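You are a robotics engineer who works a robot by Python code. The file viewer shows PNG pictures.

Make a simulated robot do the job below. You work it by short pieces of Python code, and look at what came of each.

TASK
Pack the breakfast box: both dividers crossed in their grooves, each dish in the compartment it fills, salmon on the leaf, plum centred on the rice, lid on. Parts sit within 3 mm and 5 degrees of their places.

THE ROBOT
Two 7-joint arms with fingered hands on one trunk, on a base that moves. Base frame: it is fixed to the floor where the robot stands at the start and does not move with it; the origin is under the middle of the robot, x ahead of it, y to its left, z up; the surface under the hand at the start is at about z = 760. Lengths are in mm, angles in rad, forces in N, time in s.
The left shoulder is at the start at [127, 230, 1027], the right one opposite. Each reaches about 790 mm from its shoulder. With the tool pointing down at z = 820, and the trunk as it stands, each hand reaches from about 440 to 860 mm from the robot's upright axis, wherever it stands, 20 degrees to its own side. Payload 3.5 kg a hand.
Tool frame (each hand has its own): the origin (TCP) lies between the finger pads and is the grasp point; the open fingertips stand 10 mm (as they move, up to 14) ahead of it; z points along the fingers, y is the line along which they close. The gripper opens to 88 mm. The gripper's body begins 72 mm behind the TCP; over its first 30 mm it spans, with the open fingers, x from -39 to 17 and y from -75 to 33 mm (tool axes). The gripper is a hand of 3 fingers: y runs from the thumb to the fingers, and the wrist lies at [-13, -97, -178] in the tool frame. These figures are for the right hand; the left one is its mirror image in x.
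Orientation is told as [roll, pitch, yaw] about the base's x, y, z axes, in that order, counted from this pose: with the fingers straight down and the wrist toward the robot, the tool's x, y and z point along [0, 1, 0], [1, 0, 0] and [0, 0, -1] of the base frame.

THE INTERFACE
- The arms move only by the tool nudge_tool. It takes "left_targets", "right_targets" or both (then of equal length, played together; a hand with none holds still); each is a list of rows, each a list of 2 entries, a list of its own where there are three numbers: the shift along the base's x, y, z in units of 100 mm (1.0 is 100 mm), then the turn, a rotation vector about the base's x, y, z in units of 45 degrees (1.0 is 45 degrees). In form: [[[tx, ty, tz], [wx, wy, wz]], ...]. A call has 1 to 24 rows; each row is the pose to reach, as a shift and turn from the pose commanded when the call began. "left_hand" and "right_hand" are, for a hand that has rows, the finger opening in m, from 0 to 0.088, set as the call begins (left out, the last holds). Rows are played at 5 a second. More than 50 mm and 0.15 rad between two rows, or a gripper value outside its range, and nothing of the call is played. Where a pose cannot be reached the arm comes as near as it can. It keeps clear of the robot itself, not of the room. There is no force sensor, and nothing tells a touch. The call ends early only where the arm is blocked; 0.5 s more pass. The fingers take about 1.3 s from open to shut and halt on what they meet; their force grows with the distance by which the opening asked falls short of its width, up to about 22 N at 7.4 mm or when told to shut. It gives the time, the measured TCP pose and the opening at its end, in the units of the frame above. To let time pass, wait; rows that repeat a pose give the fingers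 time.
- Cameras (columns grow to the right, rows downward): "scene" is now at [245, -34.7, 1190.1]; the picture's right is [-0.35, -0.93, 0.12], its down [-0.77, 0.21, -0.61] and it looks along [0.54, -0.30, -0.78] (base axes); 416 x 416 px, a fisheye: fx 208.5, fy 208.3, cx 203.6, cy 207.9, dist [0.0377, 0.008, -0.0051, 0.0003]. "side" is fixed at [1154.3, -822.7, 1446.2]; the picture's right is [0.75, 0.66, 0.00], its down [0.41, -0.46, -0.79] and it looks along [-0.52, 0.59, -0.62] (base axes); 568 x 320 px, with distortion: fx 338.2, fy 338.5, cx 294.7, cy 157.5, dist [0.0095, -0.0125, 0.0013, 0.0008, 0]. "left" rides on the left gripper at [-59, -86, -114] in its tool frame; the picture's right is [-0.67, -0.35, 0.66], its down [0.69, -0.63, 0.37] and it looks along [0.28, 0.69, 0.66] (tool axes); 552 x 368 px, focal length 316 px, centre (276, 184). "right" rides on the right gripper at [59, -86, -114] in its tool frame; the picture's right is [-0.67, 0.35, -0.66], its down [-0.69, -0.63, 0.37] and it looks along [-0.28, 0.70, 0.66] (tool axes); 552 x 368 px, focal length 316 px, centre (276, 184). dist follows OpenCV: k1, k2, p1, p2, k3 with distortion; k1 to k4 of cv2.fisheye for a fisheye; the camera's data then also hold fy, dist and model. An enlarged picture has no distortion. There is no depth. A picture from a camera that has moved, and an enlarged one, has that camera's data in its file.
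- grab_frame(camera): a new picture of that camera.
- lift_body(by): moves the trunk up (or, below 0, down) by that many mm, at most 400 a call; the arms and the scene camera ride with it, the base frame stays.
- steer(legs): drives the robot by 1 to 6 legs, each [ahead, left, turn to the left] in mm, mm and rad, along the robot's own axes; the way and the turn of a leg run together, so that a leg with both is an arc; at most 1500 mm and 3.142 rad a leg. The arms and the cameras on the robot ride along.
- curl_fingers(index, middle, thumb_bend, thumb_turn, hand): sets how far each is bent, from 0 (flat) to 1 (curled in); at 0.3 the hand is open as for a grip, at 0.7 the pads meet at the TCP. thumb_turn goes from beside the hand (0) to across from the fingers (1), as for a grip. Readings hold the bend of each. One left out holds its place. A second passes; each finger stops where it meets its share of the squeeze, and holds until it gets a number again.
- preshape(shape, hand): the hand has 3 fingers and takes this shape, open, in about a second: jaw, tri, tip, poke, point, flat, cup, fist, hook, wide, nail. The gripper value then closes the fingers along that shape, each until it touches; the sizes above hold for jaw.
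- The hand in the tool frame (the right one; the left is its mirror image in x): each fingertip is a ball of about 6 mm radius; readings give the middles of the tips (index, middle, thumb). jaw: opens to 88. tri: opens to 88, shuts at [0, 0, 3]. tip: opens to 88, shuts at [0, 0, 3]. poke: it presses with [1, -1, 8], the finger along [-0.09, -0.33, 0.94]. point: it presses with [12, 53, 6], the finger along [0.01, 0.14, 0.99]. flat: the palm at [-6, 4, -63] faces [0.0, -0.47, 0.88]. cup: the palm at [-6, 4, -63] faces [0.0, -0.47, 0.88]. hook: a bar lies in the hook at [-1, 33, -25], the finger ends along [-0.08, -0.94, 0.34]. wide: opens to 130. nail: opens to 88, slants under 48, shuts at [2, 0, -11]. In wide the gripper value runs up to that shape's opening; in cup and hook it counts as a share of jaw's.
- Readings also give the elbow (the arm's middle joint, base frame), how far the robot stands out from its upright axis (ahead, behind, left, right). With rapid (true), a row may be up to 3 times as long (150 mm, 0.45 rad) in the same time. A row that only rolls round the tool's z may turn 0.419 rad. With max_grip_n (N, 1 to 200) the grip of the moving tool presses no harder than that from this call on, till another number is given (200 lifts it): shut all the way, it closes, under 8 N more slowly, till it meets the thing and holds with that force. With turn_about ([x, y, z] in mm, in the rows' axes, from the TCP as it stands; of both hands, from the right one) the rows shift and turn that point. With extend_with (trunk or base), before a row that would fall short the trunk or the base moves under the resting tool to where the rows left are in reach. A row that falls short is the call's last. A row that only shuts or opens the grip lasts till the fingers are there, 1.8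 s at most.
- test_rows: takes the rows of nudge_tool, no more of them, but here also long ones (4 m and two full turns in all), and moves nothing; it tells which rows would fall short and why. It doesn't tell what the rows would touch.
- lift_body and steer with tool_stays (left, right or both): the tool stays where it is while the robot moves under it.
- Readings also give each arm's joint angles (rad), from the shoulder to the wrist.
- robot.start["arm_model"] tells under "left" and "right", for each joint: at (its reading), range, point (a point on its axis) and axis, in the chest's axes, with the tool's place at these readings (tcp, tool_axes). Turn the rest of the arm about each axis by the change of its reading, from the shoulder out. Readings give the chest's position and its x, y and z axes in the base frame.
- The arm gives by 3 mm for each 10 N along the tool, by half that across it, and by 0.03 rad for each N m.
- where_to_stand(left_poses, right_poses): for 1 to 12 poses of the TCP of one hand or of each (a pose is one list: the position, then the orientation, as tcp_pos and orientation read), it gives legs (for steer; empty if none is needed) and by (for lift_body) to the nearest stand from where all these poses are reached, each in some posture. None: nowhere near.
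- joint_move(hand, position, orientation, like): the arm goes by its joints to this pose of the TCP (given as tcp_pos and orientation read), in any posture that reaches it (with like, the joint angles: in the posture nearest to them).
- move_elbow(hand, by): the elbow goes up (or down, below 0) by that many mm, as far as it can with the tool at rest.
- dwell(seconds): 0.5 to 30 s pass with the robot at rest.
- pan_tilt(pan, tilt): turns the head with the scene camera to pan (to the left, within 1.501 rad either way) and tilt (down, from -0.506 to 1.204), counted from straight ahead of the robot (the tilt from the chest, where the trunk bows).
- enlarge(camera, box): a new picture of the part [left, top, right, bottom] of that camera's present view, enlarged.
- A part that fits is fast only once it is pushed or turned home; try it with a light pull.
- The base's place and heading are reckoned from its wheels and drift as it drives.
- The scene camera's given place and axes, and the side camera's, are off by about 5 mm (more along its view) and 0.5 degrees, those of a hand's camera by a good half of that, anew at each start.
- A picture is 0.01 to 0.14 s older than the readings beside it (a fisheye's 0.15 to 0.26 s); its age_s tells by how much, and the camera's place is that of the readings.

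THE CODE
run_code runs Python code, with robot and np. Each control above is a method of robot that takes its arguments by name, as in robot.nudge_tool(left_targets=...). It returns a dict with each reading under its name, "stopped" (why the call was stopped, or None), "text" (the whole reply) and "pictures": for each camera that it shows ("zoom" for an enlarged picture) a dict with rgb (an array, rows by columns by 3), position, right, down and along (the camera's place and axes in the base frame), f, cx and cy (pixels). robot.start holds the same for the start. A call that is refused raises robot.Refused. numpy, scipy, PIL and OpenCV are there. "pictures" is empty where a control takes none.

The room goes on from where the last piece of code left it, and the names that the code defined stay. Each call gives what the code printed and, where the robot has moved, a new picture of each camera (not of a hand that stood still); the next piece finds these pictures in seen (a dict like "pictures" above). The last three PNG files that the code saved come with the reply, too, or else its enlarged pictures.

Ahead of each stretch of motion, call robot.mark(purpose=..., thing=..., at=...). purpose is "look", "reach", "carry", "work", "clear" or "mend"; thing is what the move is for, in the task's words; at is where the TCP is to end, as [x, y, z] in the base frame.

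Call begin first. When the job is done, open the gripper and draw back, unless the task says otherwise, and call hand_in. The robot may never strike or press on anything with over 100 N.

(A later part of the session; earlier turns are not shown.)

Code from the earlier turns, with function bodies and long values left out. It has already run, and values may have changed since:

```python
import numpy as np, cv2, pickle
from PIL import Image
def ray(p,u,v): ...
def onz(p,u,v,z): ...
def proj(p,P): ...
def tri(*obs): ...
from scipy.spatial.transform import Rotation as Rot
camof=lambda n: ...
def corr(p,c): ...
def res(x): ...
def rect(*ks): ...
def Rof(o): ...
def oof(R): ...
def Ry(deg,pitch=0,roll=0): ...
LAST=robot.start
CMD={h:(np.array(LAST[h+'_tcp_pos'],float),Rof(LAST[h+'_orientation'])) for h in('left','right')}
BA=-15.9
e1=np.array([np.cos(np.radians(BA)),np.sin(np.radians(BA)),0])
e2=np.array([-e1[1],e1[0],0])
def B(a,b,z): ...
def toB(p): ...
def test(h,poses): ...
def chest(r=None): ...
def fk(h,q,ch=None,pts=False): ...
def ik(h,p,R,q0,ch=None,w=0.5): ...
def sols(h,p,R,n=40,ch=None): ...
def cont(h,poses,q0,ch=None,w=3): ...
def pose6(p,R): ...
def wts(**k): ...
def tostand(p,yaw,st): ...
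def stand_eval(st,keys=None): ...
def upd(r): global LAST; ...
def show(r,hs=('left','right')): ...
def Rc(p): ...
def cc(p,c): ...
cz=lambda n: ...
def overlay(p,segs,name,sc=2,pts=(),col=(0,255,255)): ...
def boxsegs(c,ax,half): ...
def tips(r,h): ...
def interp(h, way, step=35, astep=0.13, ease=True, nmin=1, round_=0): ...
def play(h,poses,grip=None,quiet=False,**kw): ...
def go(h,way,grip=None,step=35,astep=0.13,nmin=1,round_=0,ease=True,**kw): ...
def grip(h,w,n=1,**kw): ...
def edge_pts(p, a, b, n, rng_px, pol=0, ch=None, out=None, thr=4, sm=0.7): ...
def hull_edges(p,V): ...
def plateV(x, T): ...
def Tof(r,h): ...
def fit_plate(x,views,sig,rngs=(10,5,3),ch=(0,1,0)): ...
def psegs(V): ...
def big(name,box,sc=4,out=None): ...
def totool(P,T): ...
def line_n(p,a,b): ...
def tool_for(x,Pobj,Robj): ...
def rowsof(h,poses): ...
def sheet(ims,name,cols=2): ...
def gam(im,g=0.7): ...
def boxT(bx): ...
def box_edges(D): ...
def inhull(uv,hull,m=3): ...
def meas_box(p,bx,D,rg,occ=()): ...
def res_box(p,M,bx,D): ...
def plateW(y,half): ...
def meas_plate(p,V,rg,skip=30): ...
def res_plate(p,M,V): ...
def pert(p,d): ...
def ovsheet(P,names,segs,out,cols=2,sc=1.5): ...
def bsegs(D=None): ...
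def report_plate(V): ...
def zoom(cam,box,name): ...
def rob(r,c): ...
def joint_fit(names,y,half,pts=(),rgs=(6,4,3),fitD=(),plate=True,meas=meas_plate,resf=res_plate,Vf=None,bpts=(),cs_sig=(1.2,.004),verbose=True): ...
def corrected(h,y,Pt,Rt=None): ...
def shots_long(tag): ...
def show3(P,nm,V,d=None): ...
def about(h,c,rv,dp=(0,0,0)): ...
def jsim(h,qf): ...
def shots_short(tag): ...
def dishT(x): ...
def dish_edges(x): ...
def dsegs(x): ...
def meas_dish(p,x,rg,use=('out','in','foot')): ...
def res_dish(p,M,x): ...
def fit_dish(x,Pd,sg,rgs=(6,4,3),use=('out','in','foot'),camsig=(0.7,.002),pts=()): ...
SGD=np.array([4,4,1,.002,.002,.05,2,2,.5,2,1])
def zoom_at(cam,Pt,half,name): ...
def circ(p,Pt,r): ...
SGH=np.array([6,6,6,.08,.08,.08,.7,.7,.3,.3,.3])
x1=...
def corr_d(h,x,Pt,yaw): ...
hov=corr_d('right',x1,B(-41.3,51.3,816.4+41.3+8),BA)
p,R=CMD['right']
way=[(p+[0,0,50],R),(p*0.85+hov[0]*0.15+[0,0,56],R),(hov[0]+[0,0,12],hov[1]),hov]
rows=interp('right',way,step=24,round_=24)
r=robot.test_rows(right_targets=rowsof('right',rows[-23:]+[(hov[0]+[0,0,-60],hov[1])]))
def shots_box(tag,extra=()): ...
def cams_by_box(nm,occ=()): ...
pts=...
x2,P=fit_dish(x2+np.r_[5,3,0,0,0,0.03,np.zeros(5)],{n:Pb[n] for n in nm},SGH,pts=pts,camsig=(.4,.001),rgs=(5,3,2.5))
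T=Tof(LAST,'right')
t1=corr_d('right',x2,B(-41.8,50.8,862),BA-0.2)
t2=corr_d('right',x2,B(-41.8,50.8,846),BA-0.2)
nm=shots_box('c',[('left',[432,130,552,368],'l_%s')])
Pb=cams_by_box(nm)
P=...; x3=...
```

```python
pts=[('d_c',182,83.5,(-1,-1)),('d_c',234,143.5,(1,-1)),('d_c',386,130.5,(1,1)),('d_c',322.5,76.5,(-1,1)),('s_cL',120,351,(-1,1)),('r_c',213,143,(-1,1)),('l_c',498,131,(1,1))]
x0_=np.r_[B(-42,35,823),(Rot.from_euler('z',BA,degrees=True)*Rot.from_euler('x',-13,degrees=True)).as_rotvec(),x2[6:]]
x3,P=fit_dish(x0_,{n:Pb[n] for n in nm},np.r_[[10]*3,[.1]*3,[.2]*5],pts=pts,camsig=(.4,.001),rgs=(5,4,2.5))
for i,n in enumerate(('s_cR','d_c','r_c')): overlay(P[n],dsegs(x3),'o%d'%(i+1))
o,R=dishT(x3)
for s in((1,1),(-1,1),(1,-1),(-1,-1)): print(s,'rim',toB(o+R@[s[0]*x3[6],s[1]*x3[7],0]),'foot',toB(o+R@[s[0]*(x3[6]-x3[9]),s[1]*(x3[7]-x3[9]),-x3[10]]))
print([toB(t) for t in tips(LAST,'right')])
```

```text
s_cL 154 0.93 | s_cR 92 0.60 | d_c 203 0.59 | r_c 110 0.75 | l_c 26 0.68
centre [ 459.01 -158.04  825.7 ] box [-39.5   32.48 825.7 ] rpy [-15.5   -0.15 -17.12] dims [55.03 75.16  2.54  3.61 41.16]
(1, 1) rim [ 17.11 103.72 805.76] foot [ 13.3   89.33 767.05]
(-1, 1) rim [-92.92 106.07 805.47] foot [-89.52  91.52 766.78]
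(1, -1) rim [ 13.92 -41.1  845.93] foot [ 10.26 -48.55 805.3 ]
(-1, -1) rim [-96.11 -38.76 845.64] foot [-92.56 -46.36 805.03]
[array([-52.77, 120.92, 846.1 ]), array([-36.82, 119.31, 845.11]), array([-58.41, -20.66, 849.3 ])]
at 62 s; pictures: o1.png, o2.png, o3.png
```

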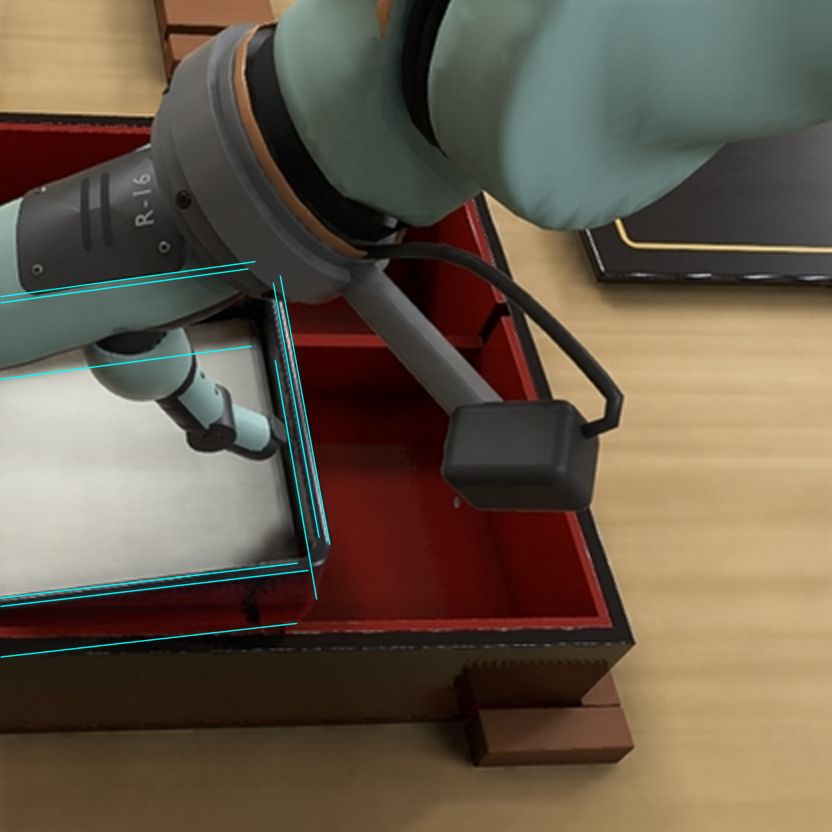

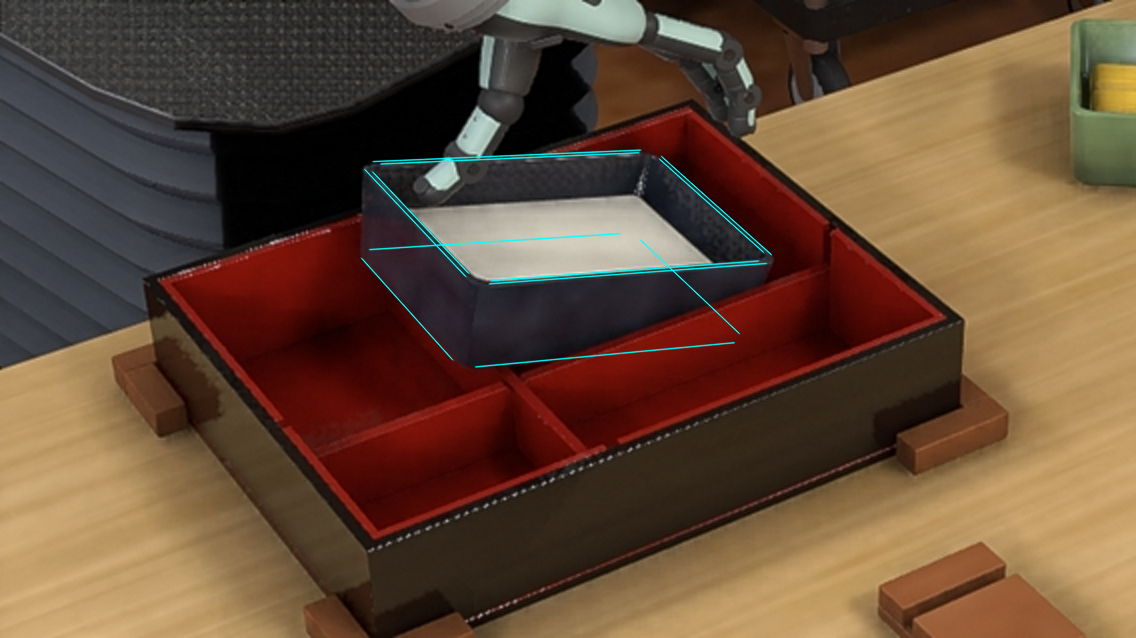

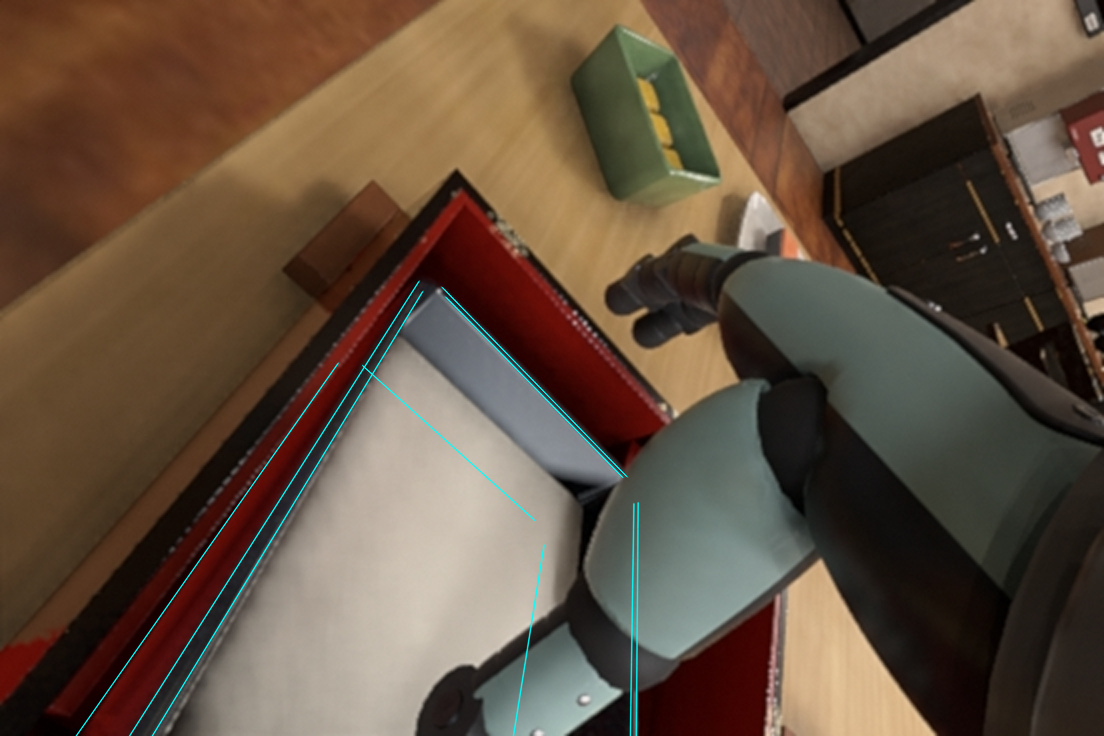

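```python
p,R=CMD['right'];gp=B(-42,-37.9,843.5);Rg=Ry(BA+90-1)
robot.mark(purpose='mend',thing='rice dish',at=gp.tolist())
way=[(p+[0,0,22]-6*e2,R),(B(-44,10,870),Rg),(gp+[0,0,26],Rg),(gp,Rg)]
rows=interp('right',way,step=14,round_=12)
r=robot.test_rows(right_targets=rowsof('right',rows));print(r['text'],len(rows))
play('right',rows+[rows[-1]],0.028)
nm=shots_box('e');Pb=cams_by_box(nm)
tp=tips(LAST,'right');print([toB(t) for t in tp])
zoom('side',[238,105,278,135],'d_t');zoom('scene',[215,195,265,245],'s_t')
sg_=dsegs(x3)+sum([circ(cz('d_t'),t,6) for t in tp],[])
overlay(cz('d_t'),sg_,'o1',sc=1.5);overlay(cz('s_t'),dsegs(x3)+sum([circ(cz('s_t'),t,6) for t in tp],[]),'o2',sc=1.5);overlay(Pb['r_e'],dsegs(x3),'o3',pts=tp)
```

```text
every row is in reach
right fingertips at the last pose, as now bent (base frame): [[453.0, -157.0, 856.0], [467.0, -161.0, 854.0], [417.0, -293.0, 857.0]] 11
t 64.5 stopped None
right [438.9, -223.9, 844.3] [-0.11, -0.11, 73.17] open 27.1 q [2.09, 1.78, -1.86, 2.27, 2.31, -0.82, -0.43] tips [[4.6, 18.0, 2.9], [-9.3, 18.7, 2.6], [-0.4, -19.5, 2.1]]
chest [70.7, -0.6, 1010.2] base [0.5, -3.2, 0.002]
s_eL 285 0.12 0  | s_eR 259 0.13 0  | d_e 414 0.19 0  | r_e 210 0.27 0  | 
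{'d': [-0.87, -0.98, 0.43, -0.03, 0.03, 0.11], 'r': [0.41, 1.3, 0.92, -0.14, -0.11, -0.02], 's': [-0.33, -0.14, 0.3, -0.0, 0.05, 0.12]} {}
[array([-45.1 , -18.29, 841.43]), array([-31.19, -17.82, 841.76]), array([-40.71, -55.87, 842.16])]
at 65 s; pictures: scene, right, side, o1.png, o2.png, o3.png
```

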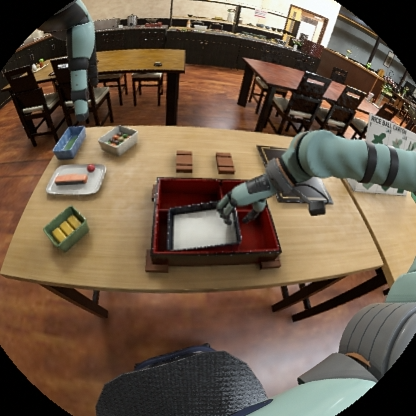

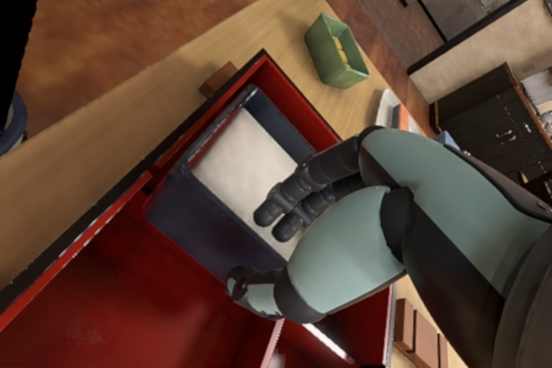

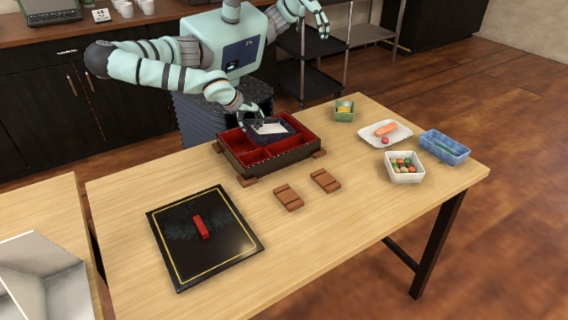

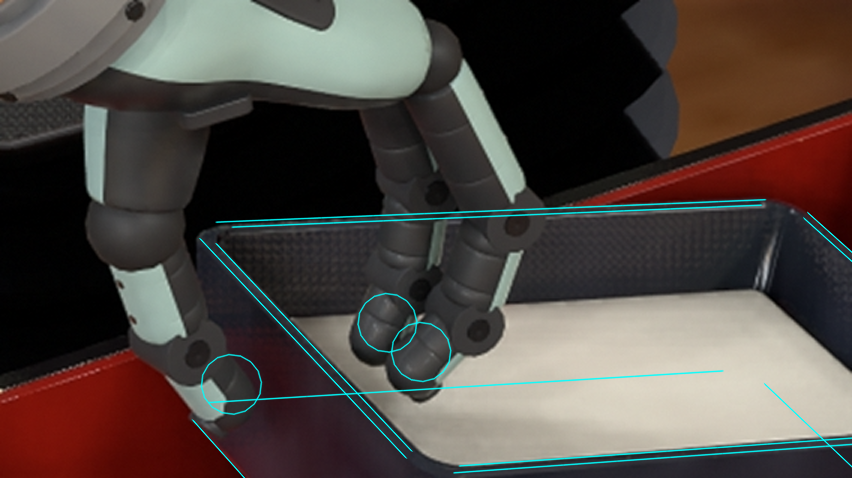

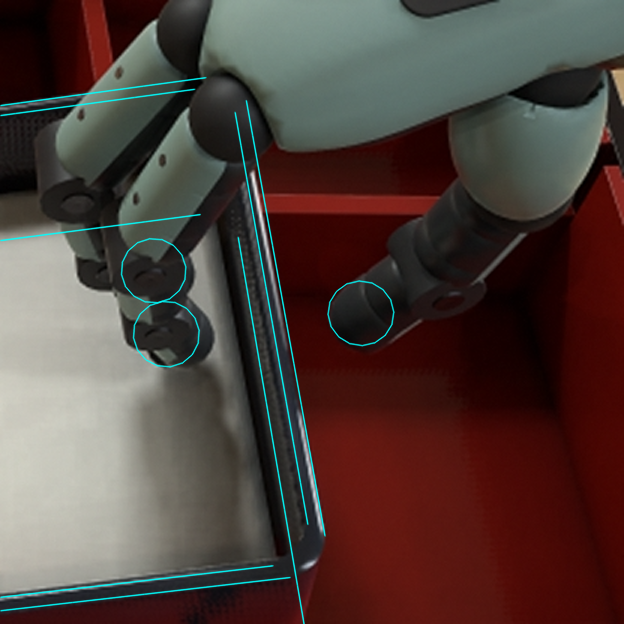

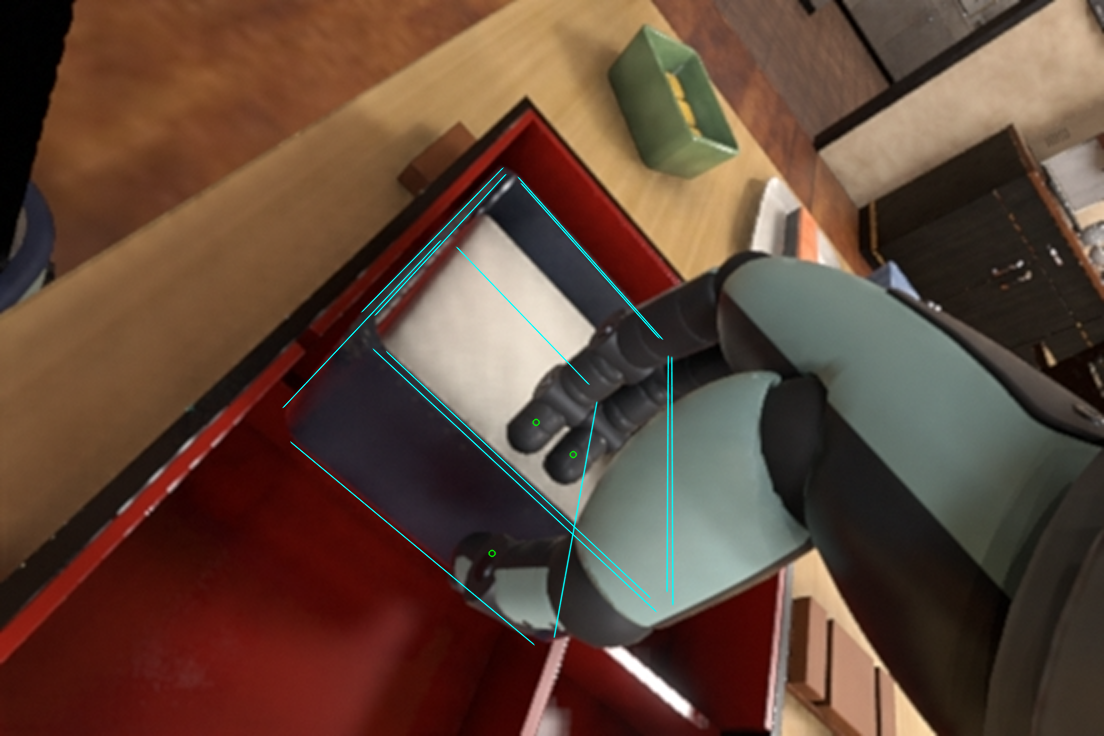

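```python
p,R=CMD['right']
play('right',[(p-1.0*e2+[0,0,-0.7],R)]*3,0.0)
p,R=CMD['right'];Rg=Ry(BA+90+0.2)
play('right',interp('right',[(p+20*e2-0.8*e1+[0,0,-5],Rg)],step=4)+[(p+20*e2-0.8*e1+[0,0,-5],Rg)])
nm=shots_box('f',[('left',[432,130,552,368],'l_%s')]);Pb=cams_by_box(nm)
x0_=np.r_[B(-41,53,823.5),(Rot.from_euler('z',BA,degrees=True)*Rot.from_euler('x',-13,degrees=True)).as_rotvec(),x3[6:]]
SGF=np.r_[[6]*3,[.06]*3,[.15]*5]
x4,P=fit_dish(x0_,{n:Pb[n] for n in nm},SGF,camsig=(.4,.001),rgs=(9,6,4,2.5))
def dcorners(x):
    o,R=dishT(x)
    for s in((1,1),(-1,1),(1,-1),(-1,-1)): print(s,'rim',toB(o+R@[s[0]*x[6],s[1]*x[7],0]),'foot',toB(o+R@[s[0]*(x[6]-x[9]),s[1]*(x[7]-x[9]),-x[10]]))
dcorners(x4)
for i,n in enumerate(('s_fL','d_f','r_f')): overlay(P[n],dsegs(x4),'o%d'%(i+1))
```

```text
t 65.6 stopped None
right [436.4, -225.0, 844.1] [-0.11, -0.11, 73.17] open 2.7 q [2.09, 1.78, -1.86, 2.28, 2.31, -0.82, -0.43] tips [[5.4, 6.3, 4.0], [-9.3, 6.5, 3.6], [0.8, -9.6, 1.4]]
chest [70.7, -0.3, 1010.2] base [0.5, -3.2, 0.002]
t 67.4 stopped None
right [441.3, -206.8, 836.8] [-0.06, -0.23, 74.26] open 0.0 q [2.15, 1.7, -1.94, 2.27, 2.28, -0.75, -0.41] tips [[4.0, 4.7, 2.5], [-7.8, 3.6, 4.3], [-0.4, -6.7, 2.2]]
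chest [70.7, -0.8, 1010.0] base [0.5, -3.2, 0.002]
s_fL 286 0.12 0  | s_fR 266 0.13 0  | d_f 426 0.21 0  | r_f 206 0.32 0  | l_f 134 0.25 0  | 
{'d': [-0.97, -1.04, 0.55, -0.04, 0.04, 0.1], 'l': [0.11, -0.21, -0.31, 0.03, 0.05, -0.07], 'r': [0.08, 1.36, 0.68, -0.2, -0.11, -0.02], 's': [-0.33, -0.17, 0.37, -0.0, 0.05, 0.12]} {}
s_fL 184 0.91 | s_fR 83 0.64 | d_f 212 0.65 | r_f 140 0.49 | l_f 46 0.32
centre [ 463.46 -140.65  825.05] box [-39.99  50.42 825.05] rpy [-13.52  -0.33 -16.53] dims [55.02 75.1   2.3   3.64 41.12]
(1, 1) rim [ 15.93 122.84 807.81] foot [ 12.37 109.72 768.66]
(-1, 1) rim [-94.1  124.04 807.17] foot [-90.37 110.84 768.06]
(1, -1) rim [ 14.13 -23.2  842.93] foot [ 10.65 -29.23 802.07]
(-1, -1) rim [-95.9  -21.99 842.29] foot [-92.09 -28.11 801.47]
at 67 s; pictures: scene, right, side, o1.png, o2.png, o3.png
```

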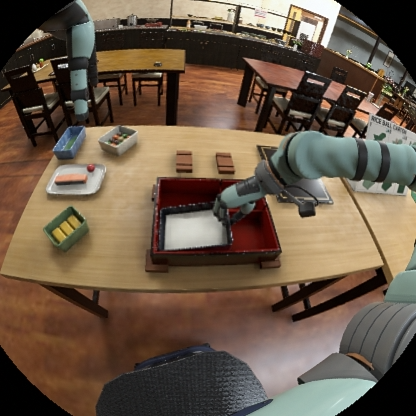

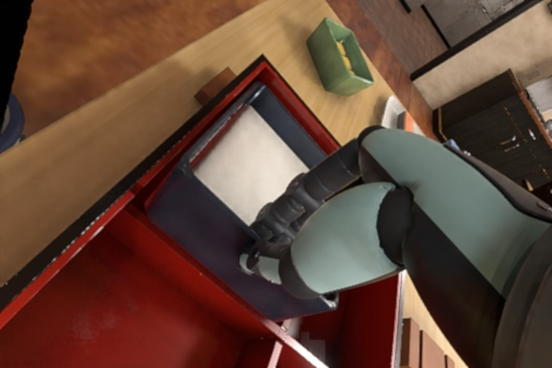

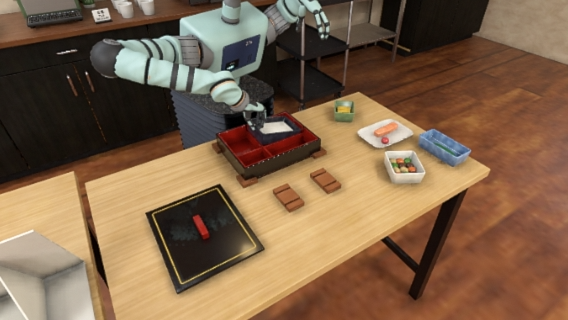

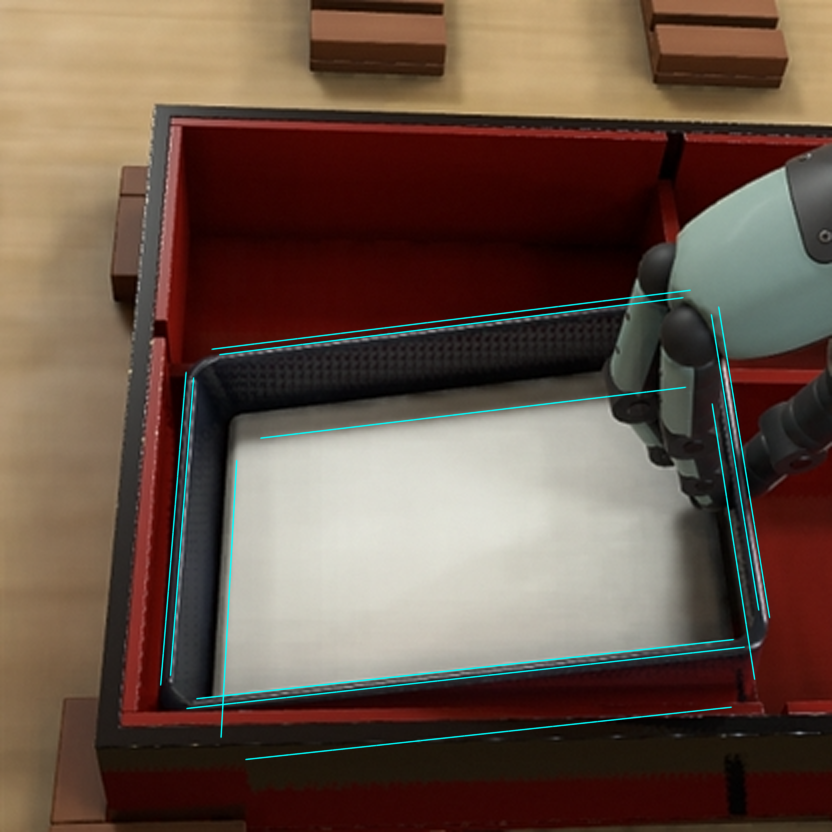

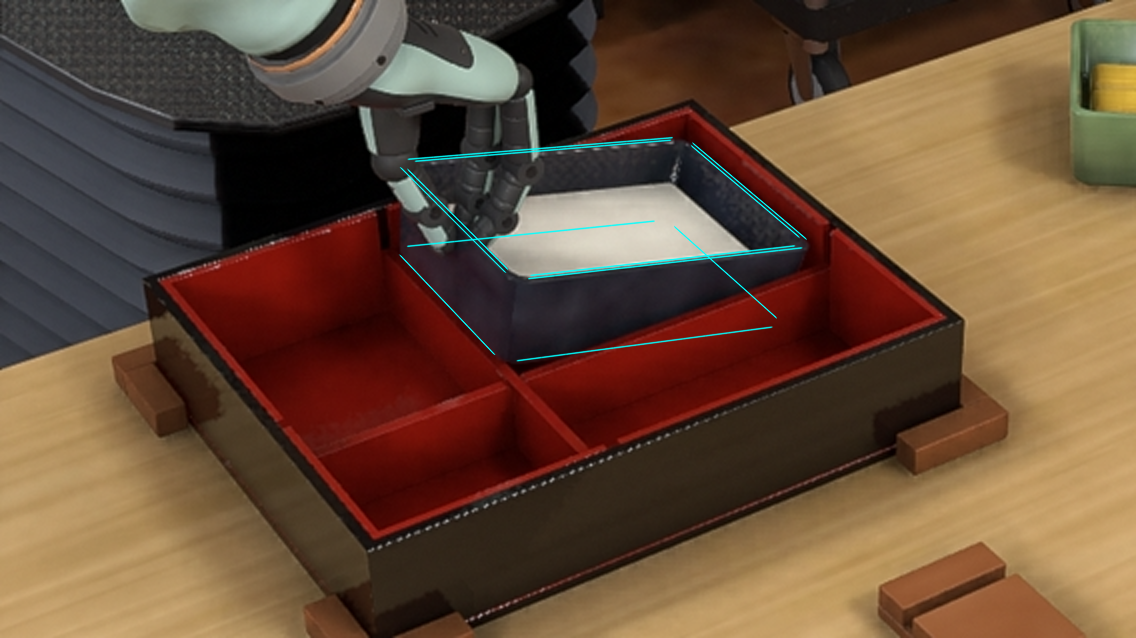

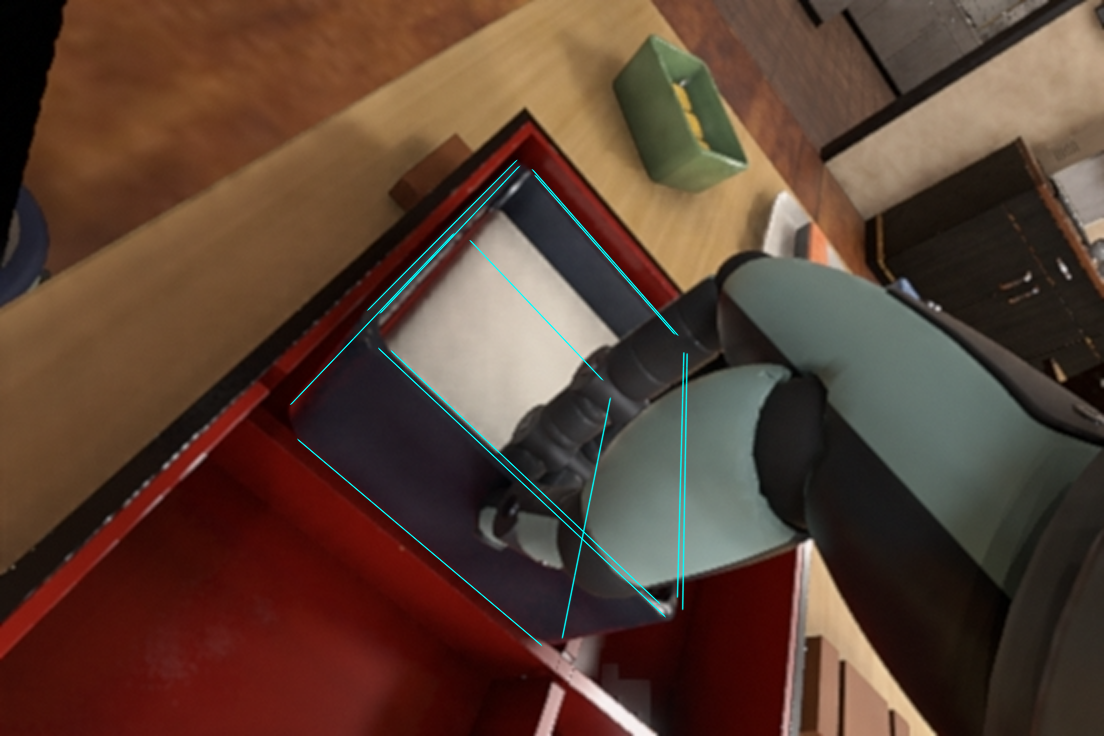

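```python
p,R=CMD['right']
w=[(2.5,-0.5),(4.6,-1.5),(4.6,-4),(4.4,-8),(3.4,-13),(2.2,-18),(1.0,-23),(0,-27),(-0.5,-30),(-0.5,-30)]
play('right',[(p+a*e2-0.8*e1+[0,0,z],R) for a,z in w])
nm=shots_box('g',[('left',[432,130,552,368],'l_%s')]);Pb=cams_by_box(nm)
x0_=np.r_[B(-41,51.5,809.5),(Rot.from_euler('z',BA,degrees=True)*Rot.from_euler('x',-2,degrees=True)).as_rotvec(),x3[6:]]
x4,P=fit_dish(x0_,{n:Pb[n] for n in nm},SGF,camsig=(.4,.001),rgs=(7,5,4,2.5),use=('out','in'))
dcorners(x4)
for i,n in enumerate(('s_gL','d_g','r_g')): overlay(P[n],dsegs(x4)[:8],'o%d'%(i+1))
```

```text
t 69.5 stopped None
right [441.4, -206.5, 807.3] [0.06, -0.06, 74.31] open 0.0 q [2.08, 1.67, -1.96, 2.26, 2.2, -0.67, -0.44] tips [[3.8, 2.6, 3.0], [-8.6, 4.2, 4.3], [-0.4, -6.7, 2.2]]
chest [71.0, -0.6, 1009.9] base [0.5, -3.2, 0.002]
s_gL 284 0.12 0  | s_gR 256 0.15 0  | d_g 428 0.19 0  | r_g 179 0.3 0  | l_g 134 0.26 0  | 
{'d': [-0.8, -1.0, 0.58, -0.05, 0.01, 0.01], 'l': [0.34, -0.37, -0.44, -0.01, 0.08, -0.18], 'r': [0.01, 2.36, 0.73, -0.09, -0.23, -0.15], 's': [0.4, 0.01, 0.38, 0.04, 0.05, 0.01]} {}
s_gL 187 0.48 | s_gR 86 0.31 | d_g 142 0.73 | r_g 123 0.69 | l_g 42 0.64
centre [ 461.81 -140.58  811.02] box [-41.58  50.04 811.02] rpy [ -1.96   0.66 -16.38] dims [54.99 75.14  2.36  3.61 41.16]
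(1, 1) rim [ 13.99 124.67 807.83] foot [  9.87 119.69 766.86]
(-1, 1) rim [-95.97 125.58 809.08] foot [-92.88 120.55 768.04]
(1, -1) rim [ 12.8  -25.51 812.96] foot [  8.74 -23.28 771.75]
(-1, -1) rim [-97.16 -24.6  814.22] foot [-94.01 -22.43 772.93]
at 70 s; pictures: scene, right, side, o1.png, o2.png, o3.png
```

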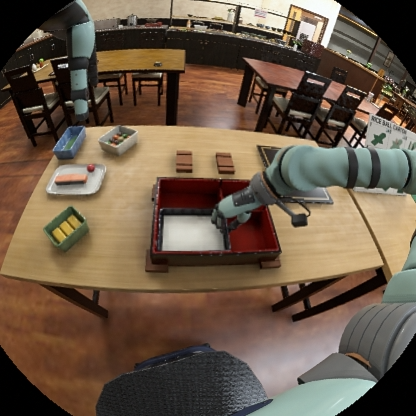

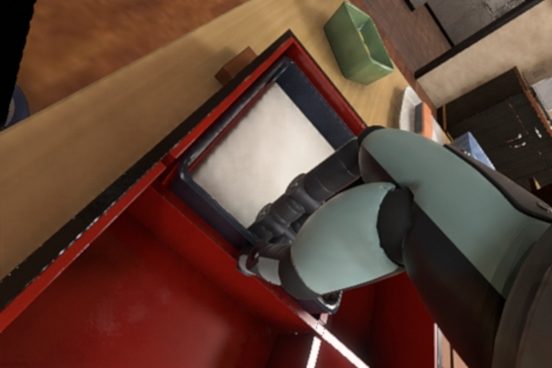

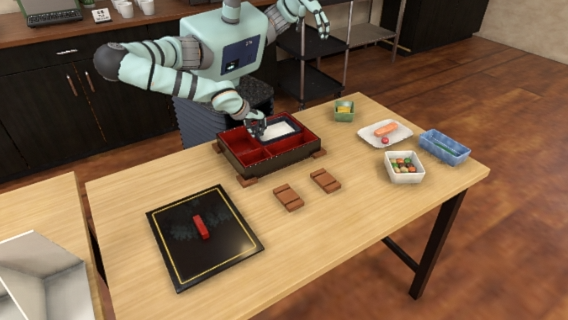

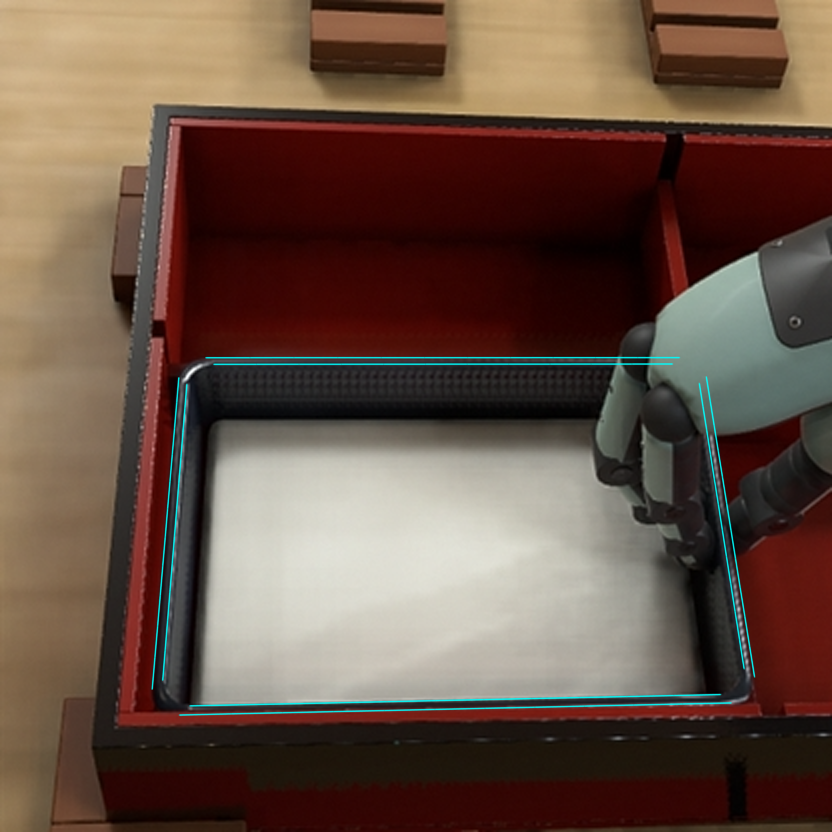

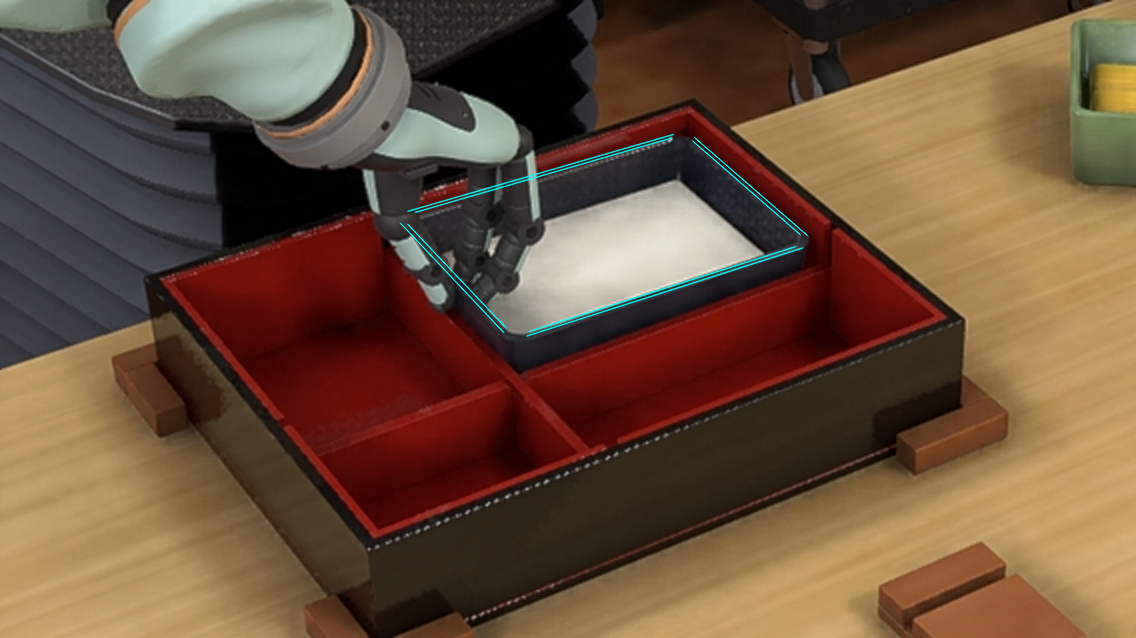

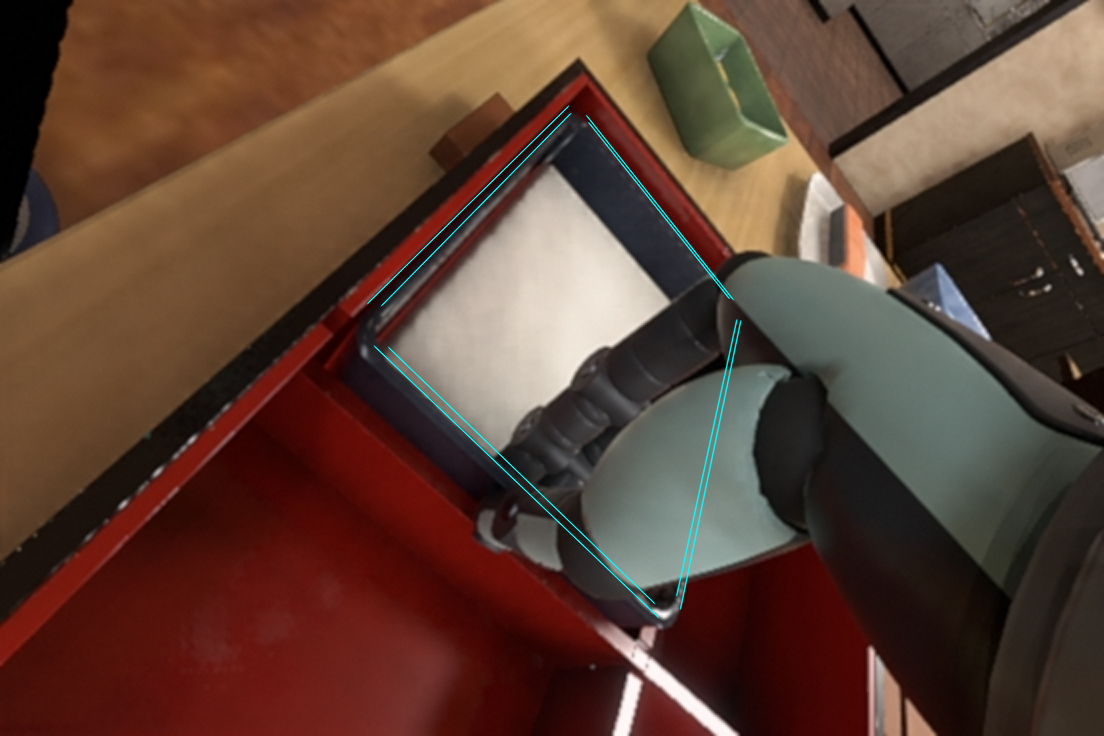

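```python
p,R=CMD['right'];q=p+1.4*e2+0.3*e1+[0,0,-1.8]
play('right',[(q,R)]*2)
park=B(20,-300,930)
robot.mark(purpose='clear',thing='rice dish',at=park.tolist())
play('right',[(q,R)]*2+interp('right',[(q+[0,0,45],R),(q*0.8+park*0.2+[0,0,70],R),(park,Ry(55))],step=36,round_=24),0.02)
nm=shots_box('x',[('left',[432,130,552,368],'l_%s')]);Pb=cams_by_box(nm)
x0_=np.r_[B(-41,51.3,807.5),0,0,np.radians(BA),54.3,74.4,2.5,3.4,41.2]
xR,P=fit_dish(x0_,{n:Pb[n] for n in nm},np.r_[3,3,2,.03,.03,.03,1,1,.3,.1,.1],camsig=(.4,.001),rgs=(5,3,2.5),use=('out','in'))
dcorners(xR)
for i,n in enumerate(('s_xL','d_x','r_x')): overlay(P[n],dsegs(xR)[:8],'o%d'%(i+1))
```

```text
t 70.1 stopped None
right [442.6, -206.2, 806.1] [0.17, 0.0, 74.31] open 0.0 q [2.07, 1.66, -1.96, 2.26, 2.19, -0.66, -0.44] tips [[3.8, 2.6, 3.0], [-10.0, 3.2, 3.4], [0.6, -8.6, 3.0]]
chest [70.7, -0.8, 1010.0] base [0.5, -3.2, 0.002]
t 74.1 stopped None
right [424.6, -494.1, 929.8] [0.11, -0.11, 55.41] open 20.3 q [2.26, 2.19, -1.86, 1.67, 2.8, -1.62, -0.6] tips [[5.4, 16.2, 2.4], [-8.8, 16.8, 3.9], [-0.6, -16.9, 2.0]]
chest [71.5, -1.2, 1010.9] base [0.5, -3.2, 0.002]
s_xL 281 0.12 0  | s_xR 314 0.13 0  | d_x 439 0.19 0  | r_x 272 0.16 0  | l_x 135 0.25 0  | 
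{'d': [-0.82, -1.0, 0.59, -0.05, 0.02, 0.02], 'l': [0.3, -0.42, -0.44, 0.01, 0.07, -0.19], 'r': [0.61, 0.44, 1.23, -0.25, -0.06, -0.25], 's': [0.3, -0.1, 0.62, 0.02, 0.04, 0.0]} {}
s_xL 176 0.23 | s_xR 80 0.15 | d_x 188 0.67 | r_x 76 0.48 | l_x 50 0.32
centre [ 463.19 -141.51  808.61] box [-40.    49.53 808.61] rpy [ -0.27  -0.25 -15.96] dims [54.25 74.77  1.84  3.4  41.2 ]
(1, 1) rim [ 14.33 124.24 808.49] foot [ 11.1  120.65 767.29]
(-1, 1) rim [-94.17 124.36 808.01] foot [-90.59 120.76 766.84]
(1, -1) rim [ 14.16 -25.3  809.21] foot [ 10.95 -22.1  767.98]
(-1, -1) rim [-94.33 -25.19 808.73] foot [-90.75 -21.99 767.53]
at 74 s; pictures: scene, right, side, o1.png, o2.png, o3.png
```

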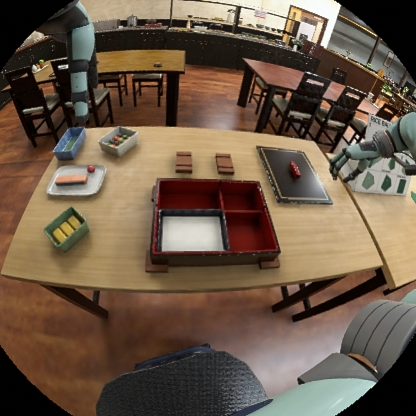

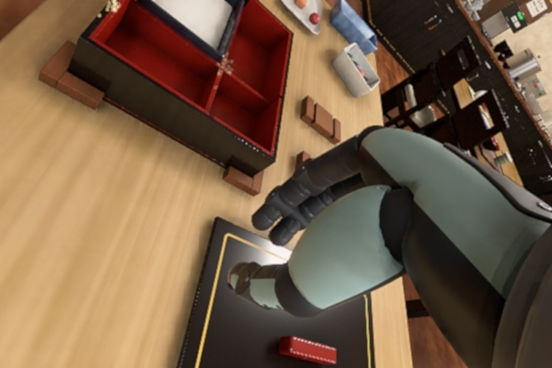

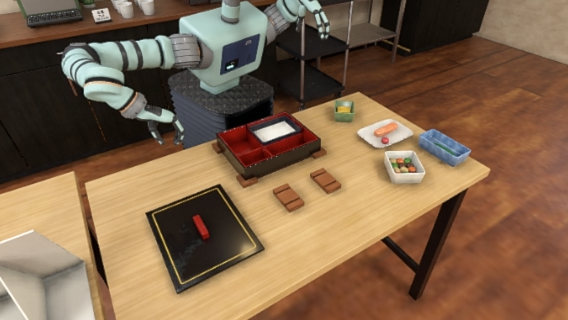

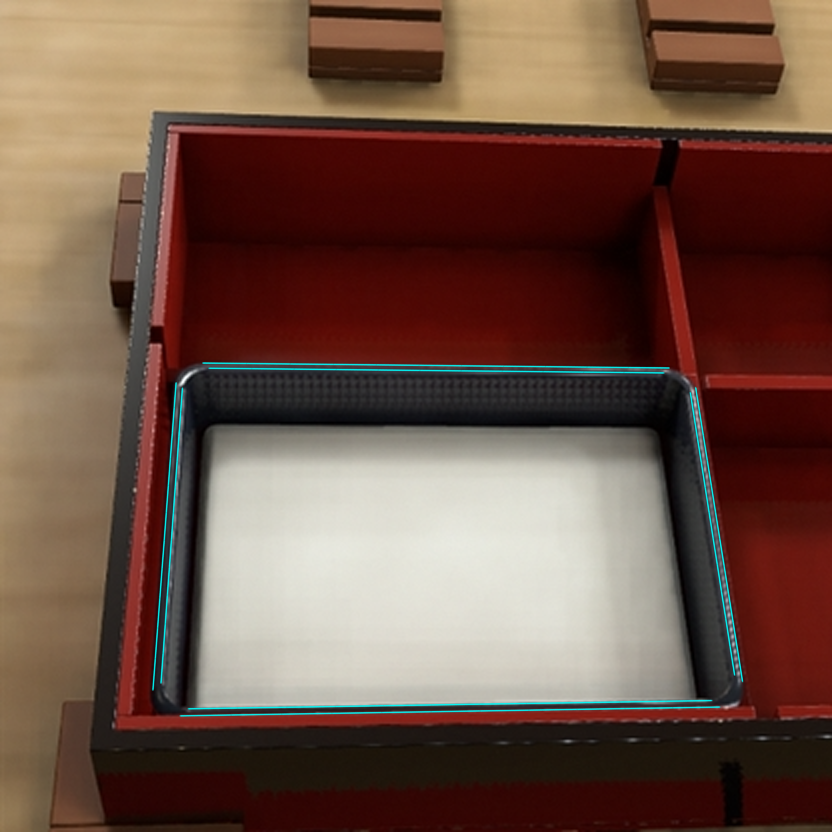

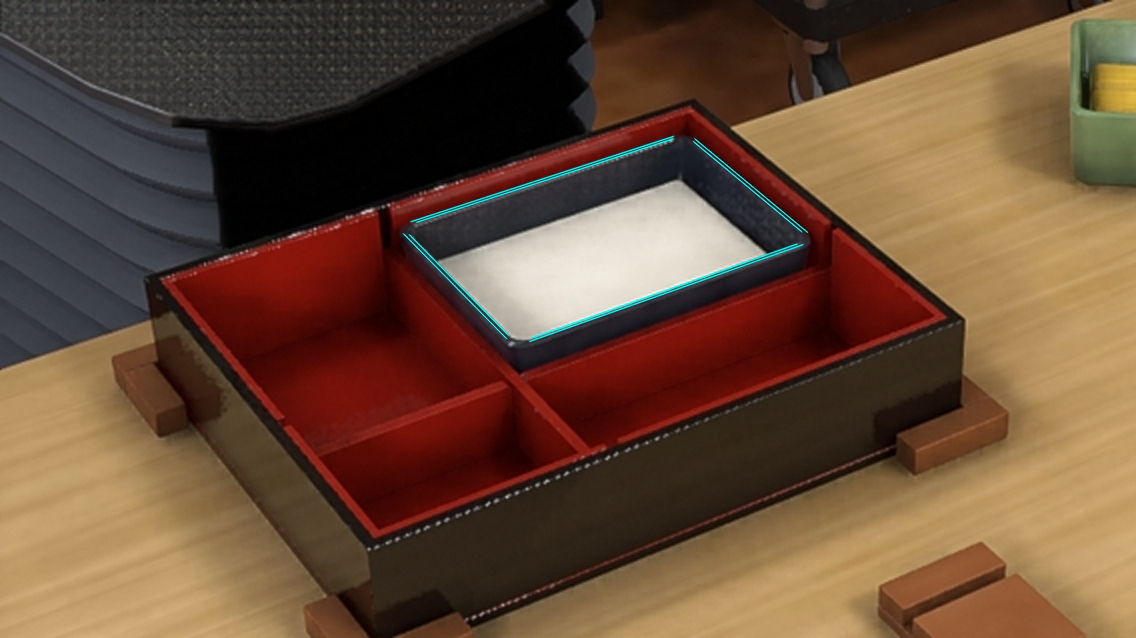

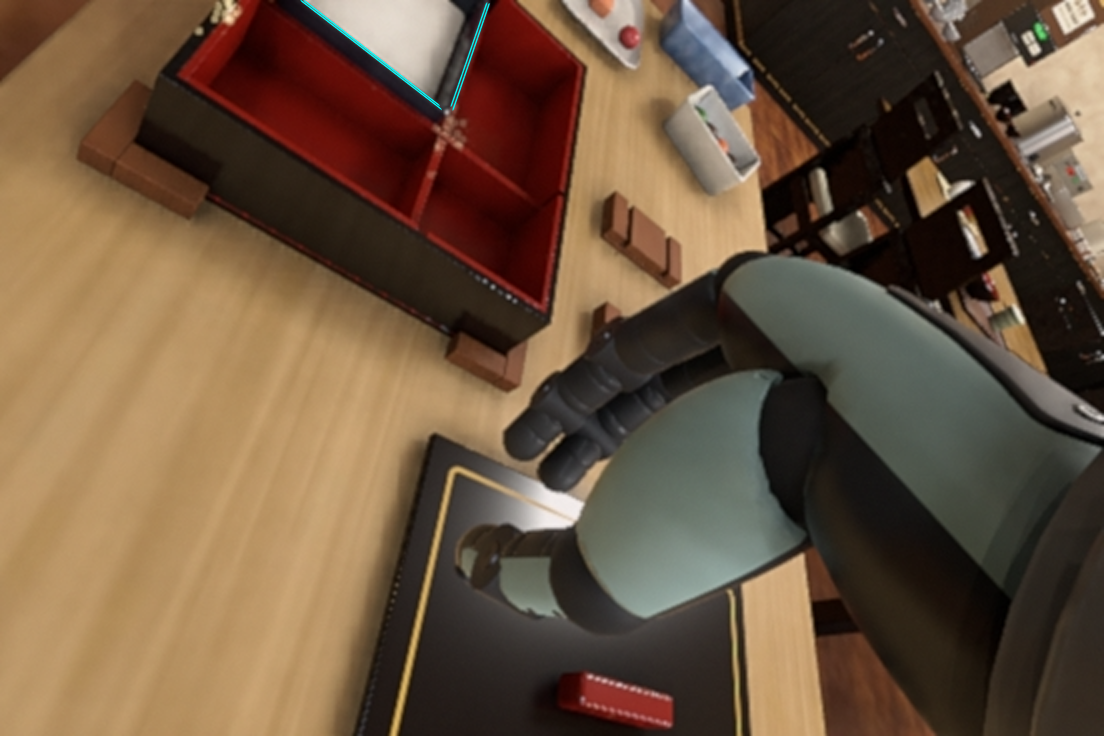

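```python
xb,P=fit_dish(np.r_[927.9,168.5,801.6,0,0,np.radians(-15.2),74.6,36,2.4,3.4,41.3],{n:cz(n) for n in('s_blue','d_wb')},SGD);Pbl=P
overlay(P['s_blue'],dsegs(xb),'a1',sc=1);overlay(P['d_wb'],dsegs(xb),'a2',sc=1)
xw,P=fit_dish(np.r_[877.1,-8.6,801.6,0,0,np.radians(-46.2),54.5,46,2.4,3.4,41.3],{n:cz(n) for n in('s_white','d_wb','l_white')},SGD);Pw=P
overlay(P['s_white'],dsegs(xw),'a3',sc=1);overlay(P['l_white'],dsegs(xw),'a4',sc=1)
xg,P=fit_dish(np.r_[552.2,146.3,801.6,0,0,np.radians(-54),47,36,2.4,3.4,41.3],{n:cz(n) for n in('s_green','d_gp','l_green')},SGD);Pg=P
overlay(P['s_green'],dsegs(xg),'a5',sc=1);overlay(P['d_gp'],dsegs(xg),'a6',sc=1)
sheet([np.array(Image.open('a%d.png'%i)) for i in range(1,7)],'o1',cols=2)
import os
for i in range(1,7): os.remove('a%d.png'%i)
print('bean',tri((Pw['s_white'],233,204),(Pw['l_white'],268,184),(Pw['d_wb'],167,237)),tri((Pw['s_white'],203,192),(Pw['l_white'],218,195),(Pw['d_wb'],210,236)))
print('egg',tri((Pg['s_green'],268,126),(Pg['l_green'],243,77)))
```

```text
s_blue 221 0.35 | d_wb 231 0.27
centre [927.6  169.58 801.91] box [321.41 475.95 801.91] rpy [ -0.    -0.05 -15.94] dims [73.74 35.55  0.58  2.25 41.89]
s_white 184 0.17 | d_wb 204 0.34 | l_white 203 0.21
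centre [880.06  -8.11 801.39] box [324.37 292.03 801.39] rpy [  0.01   0.13 -45.98] dims [52.4  45.32  0.25  1.22 41.45]
s_green 142 0.24 | d_gp 136 0.31 | l_green 96 0.35
centre [552.88 147.06 801.68] box [-32.81 351.62 801.68] rpy [ -0.    -0.   -54.39] dims [45.38 33.75  0.23  1.3  41.78]
bean (array([887.92, -16.77, 776.89]), [0.5, 0.7, 0.8]) (array([905.81,   0.41, 776.21]), [0.3, 0.4, 0.1])
egg (array([591.03, 131.99, 782.91]), [0.6, 0.6])
at 74 s; pictures: o1.png
```

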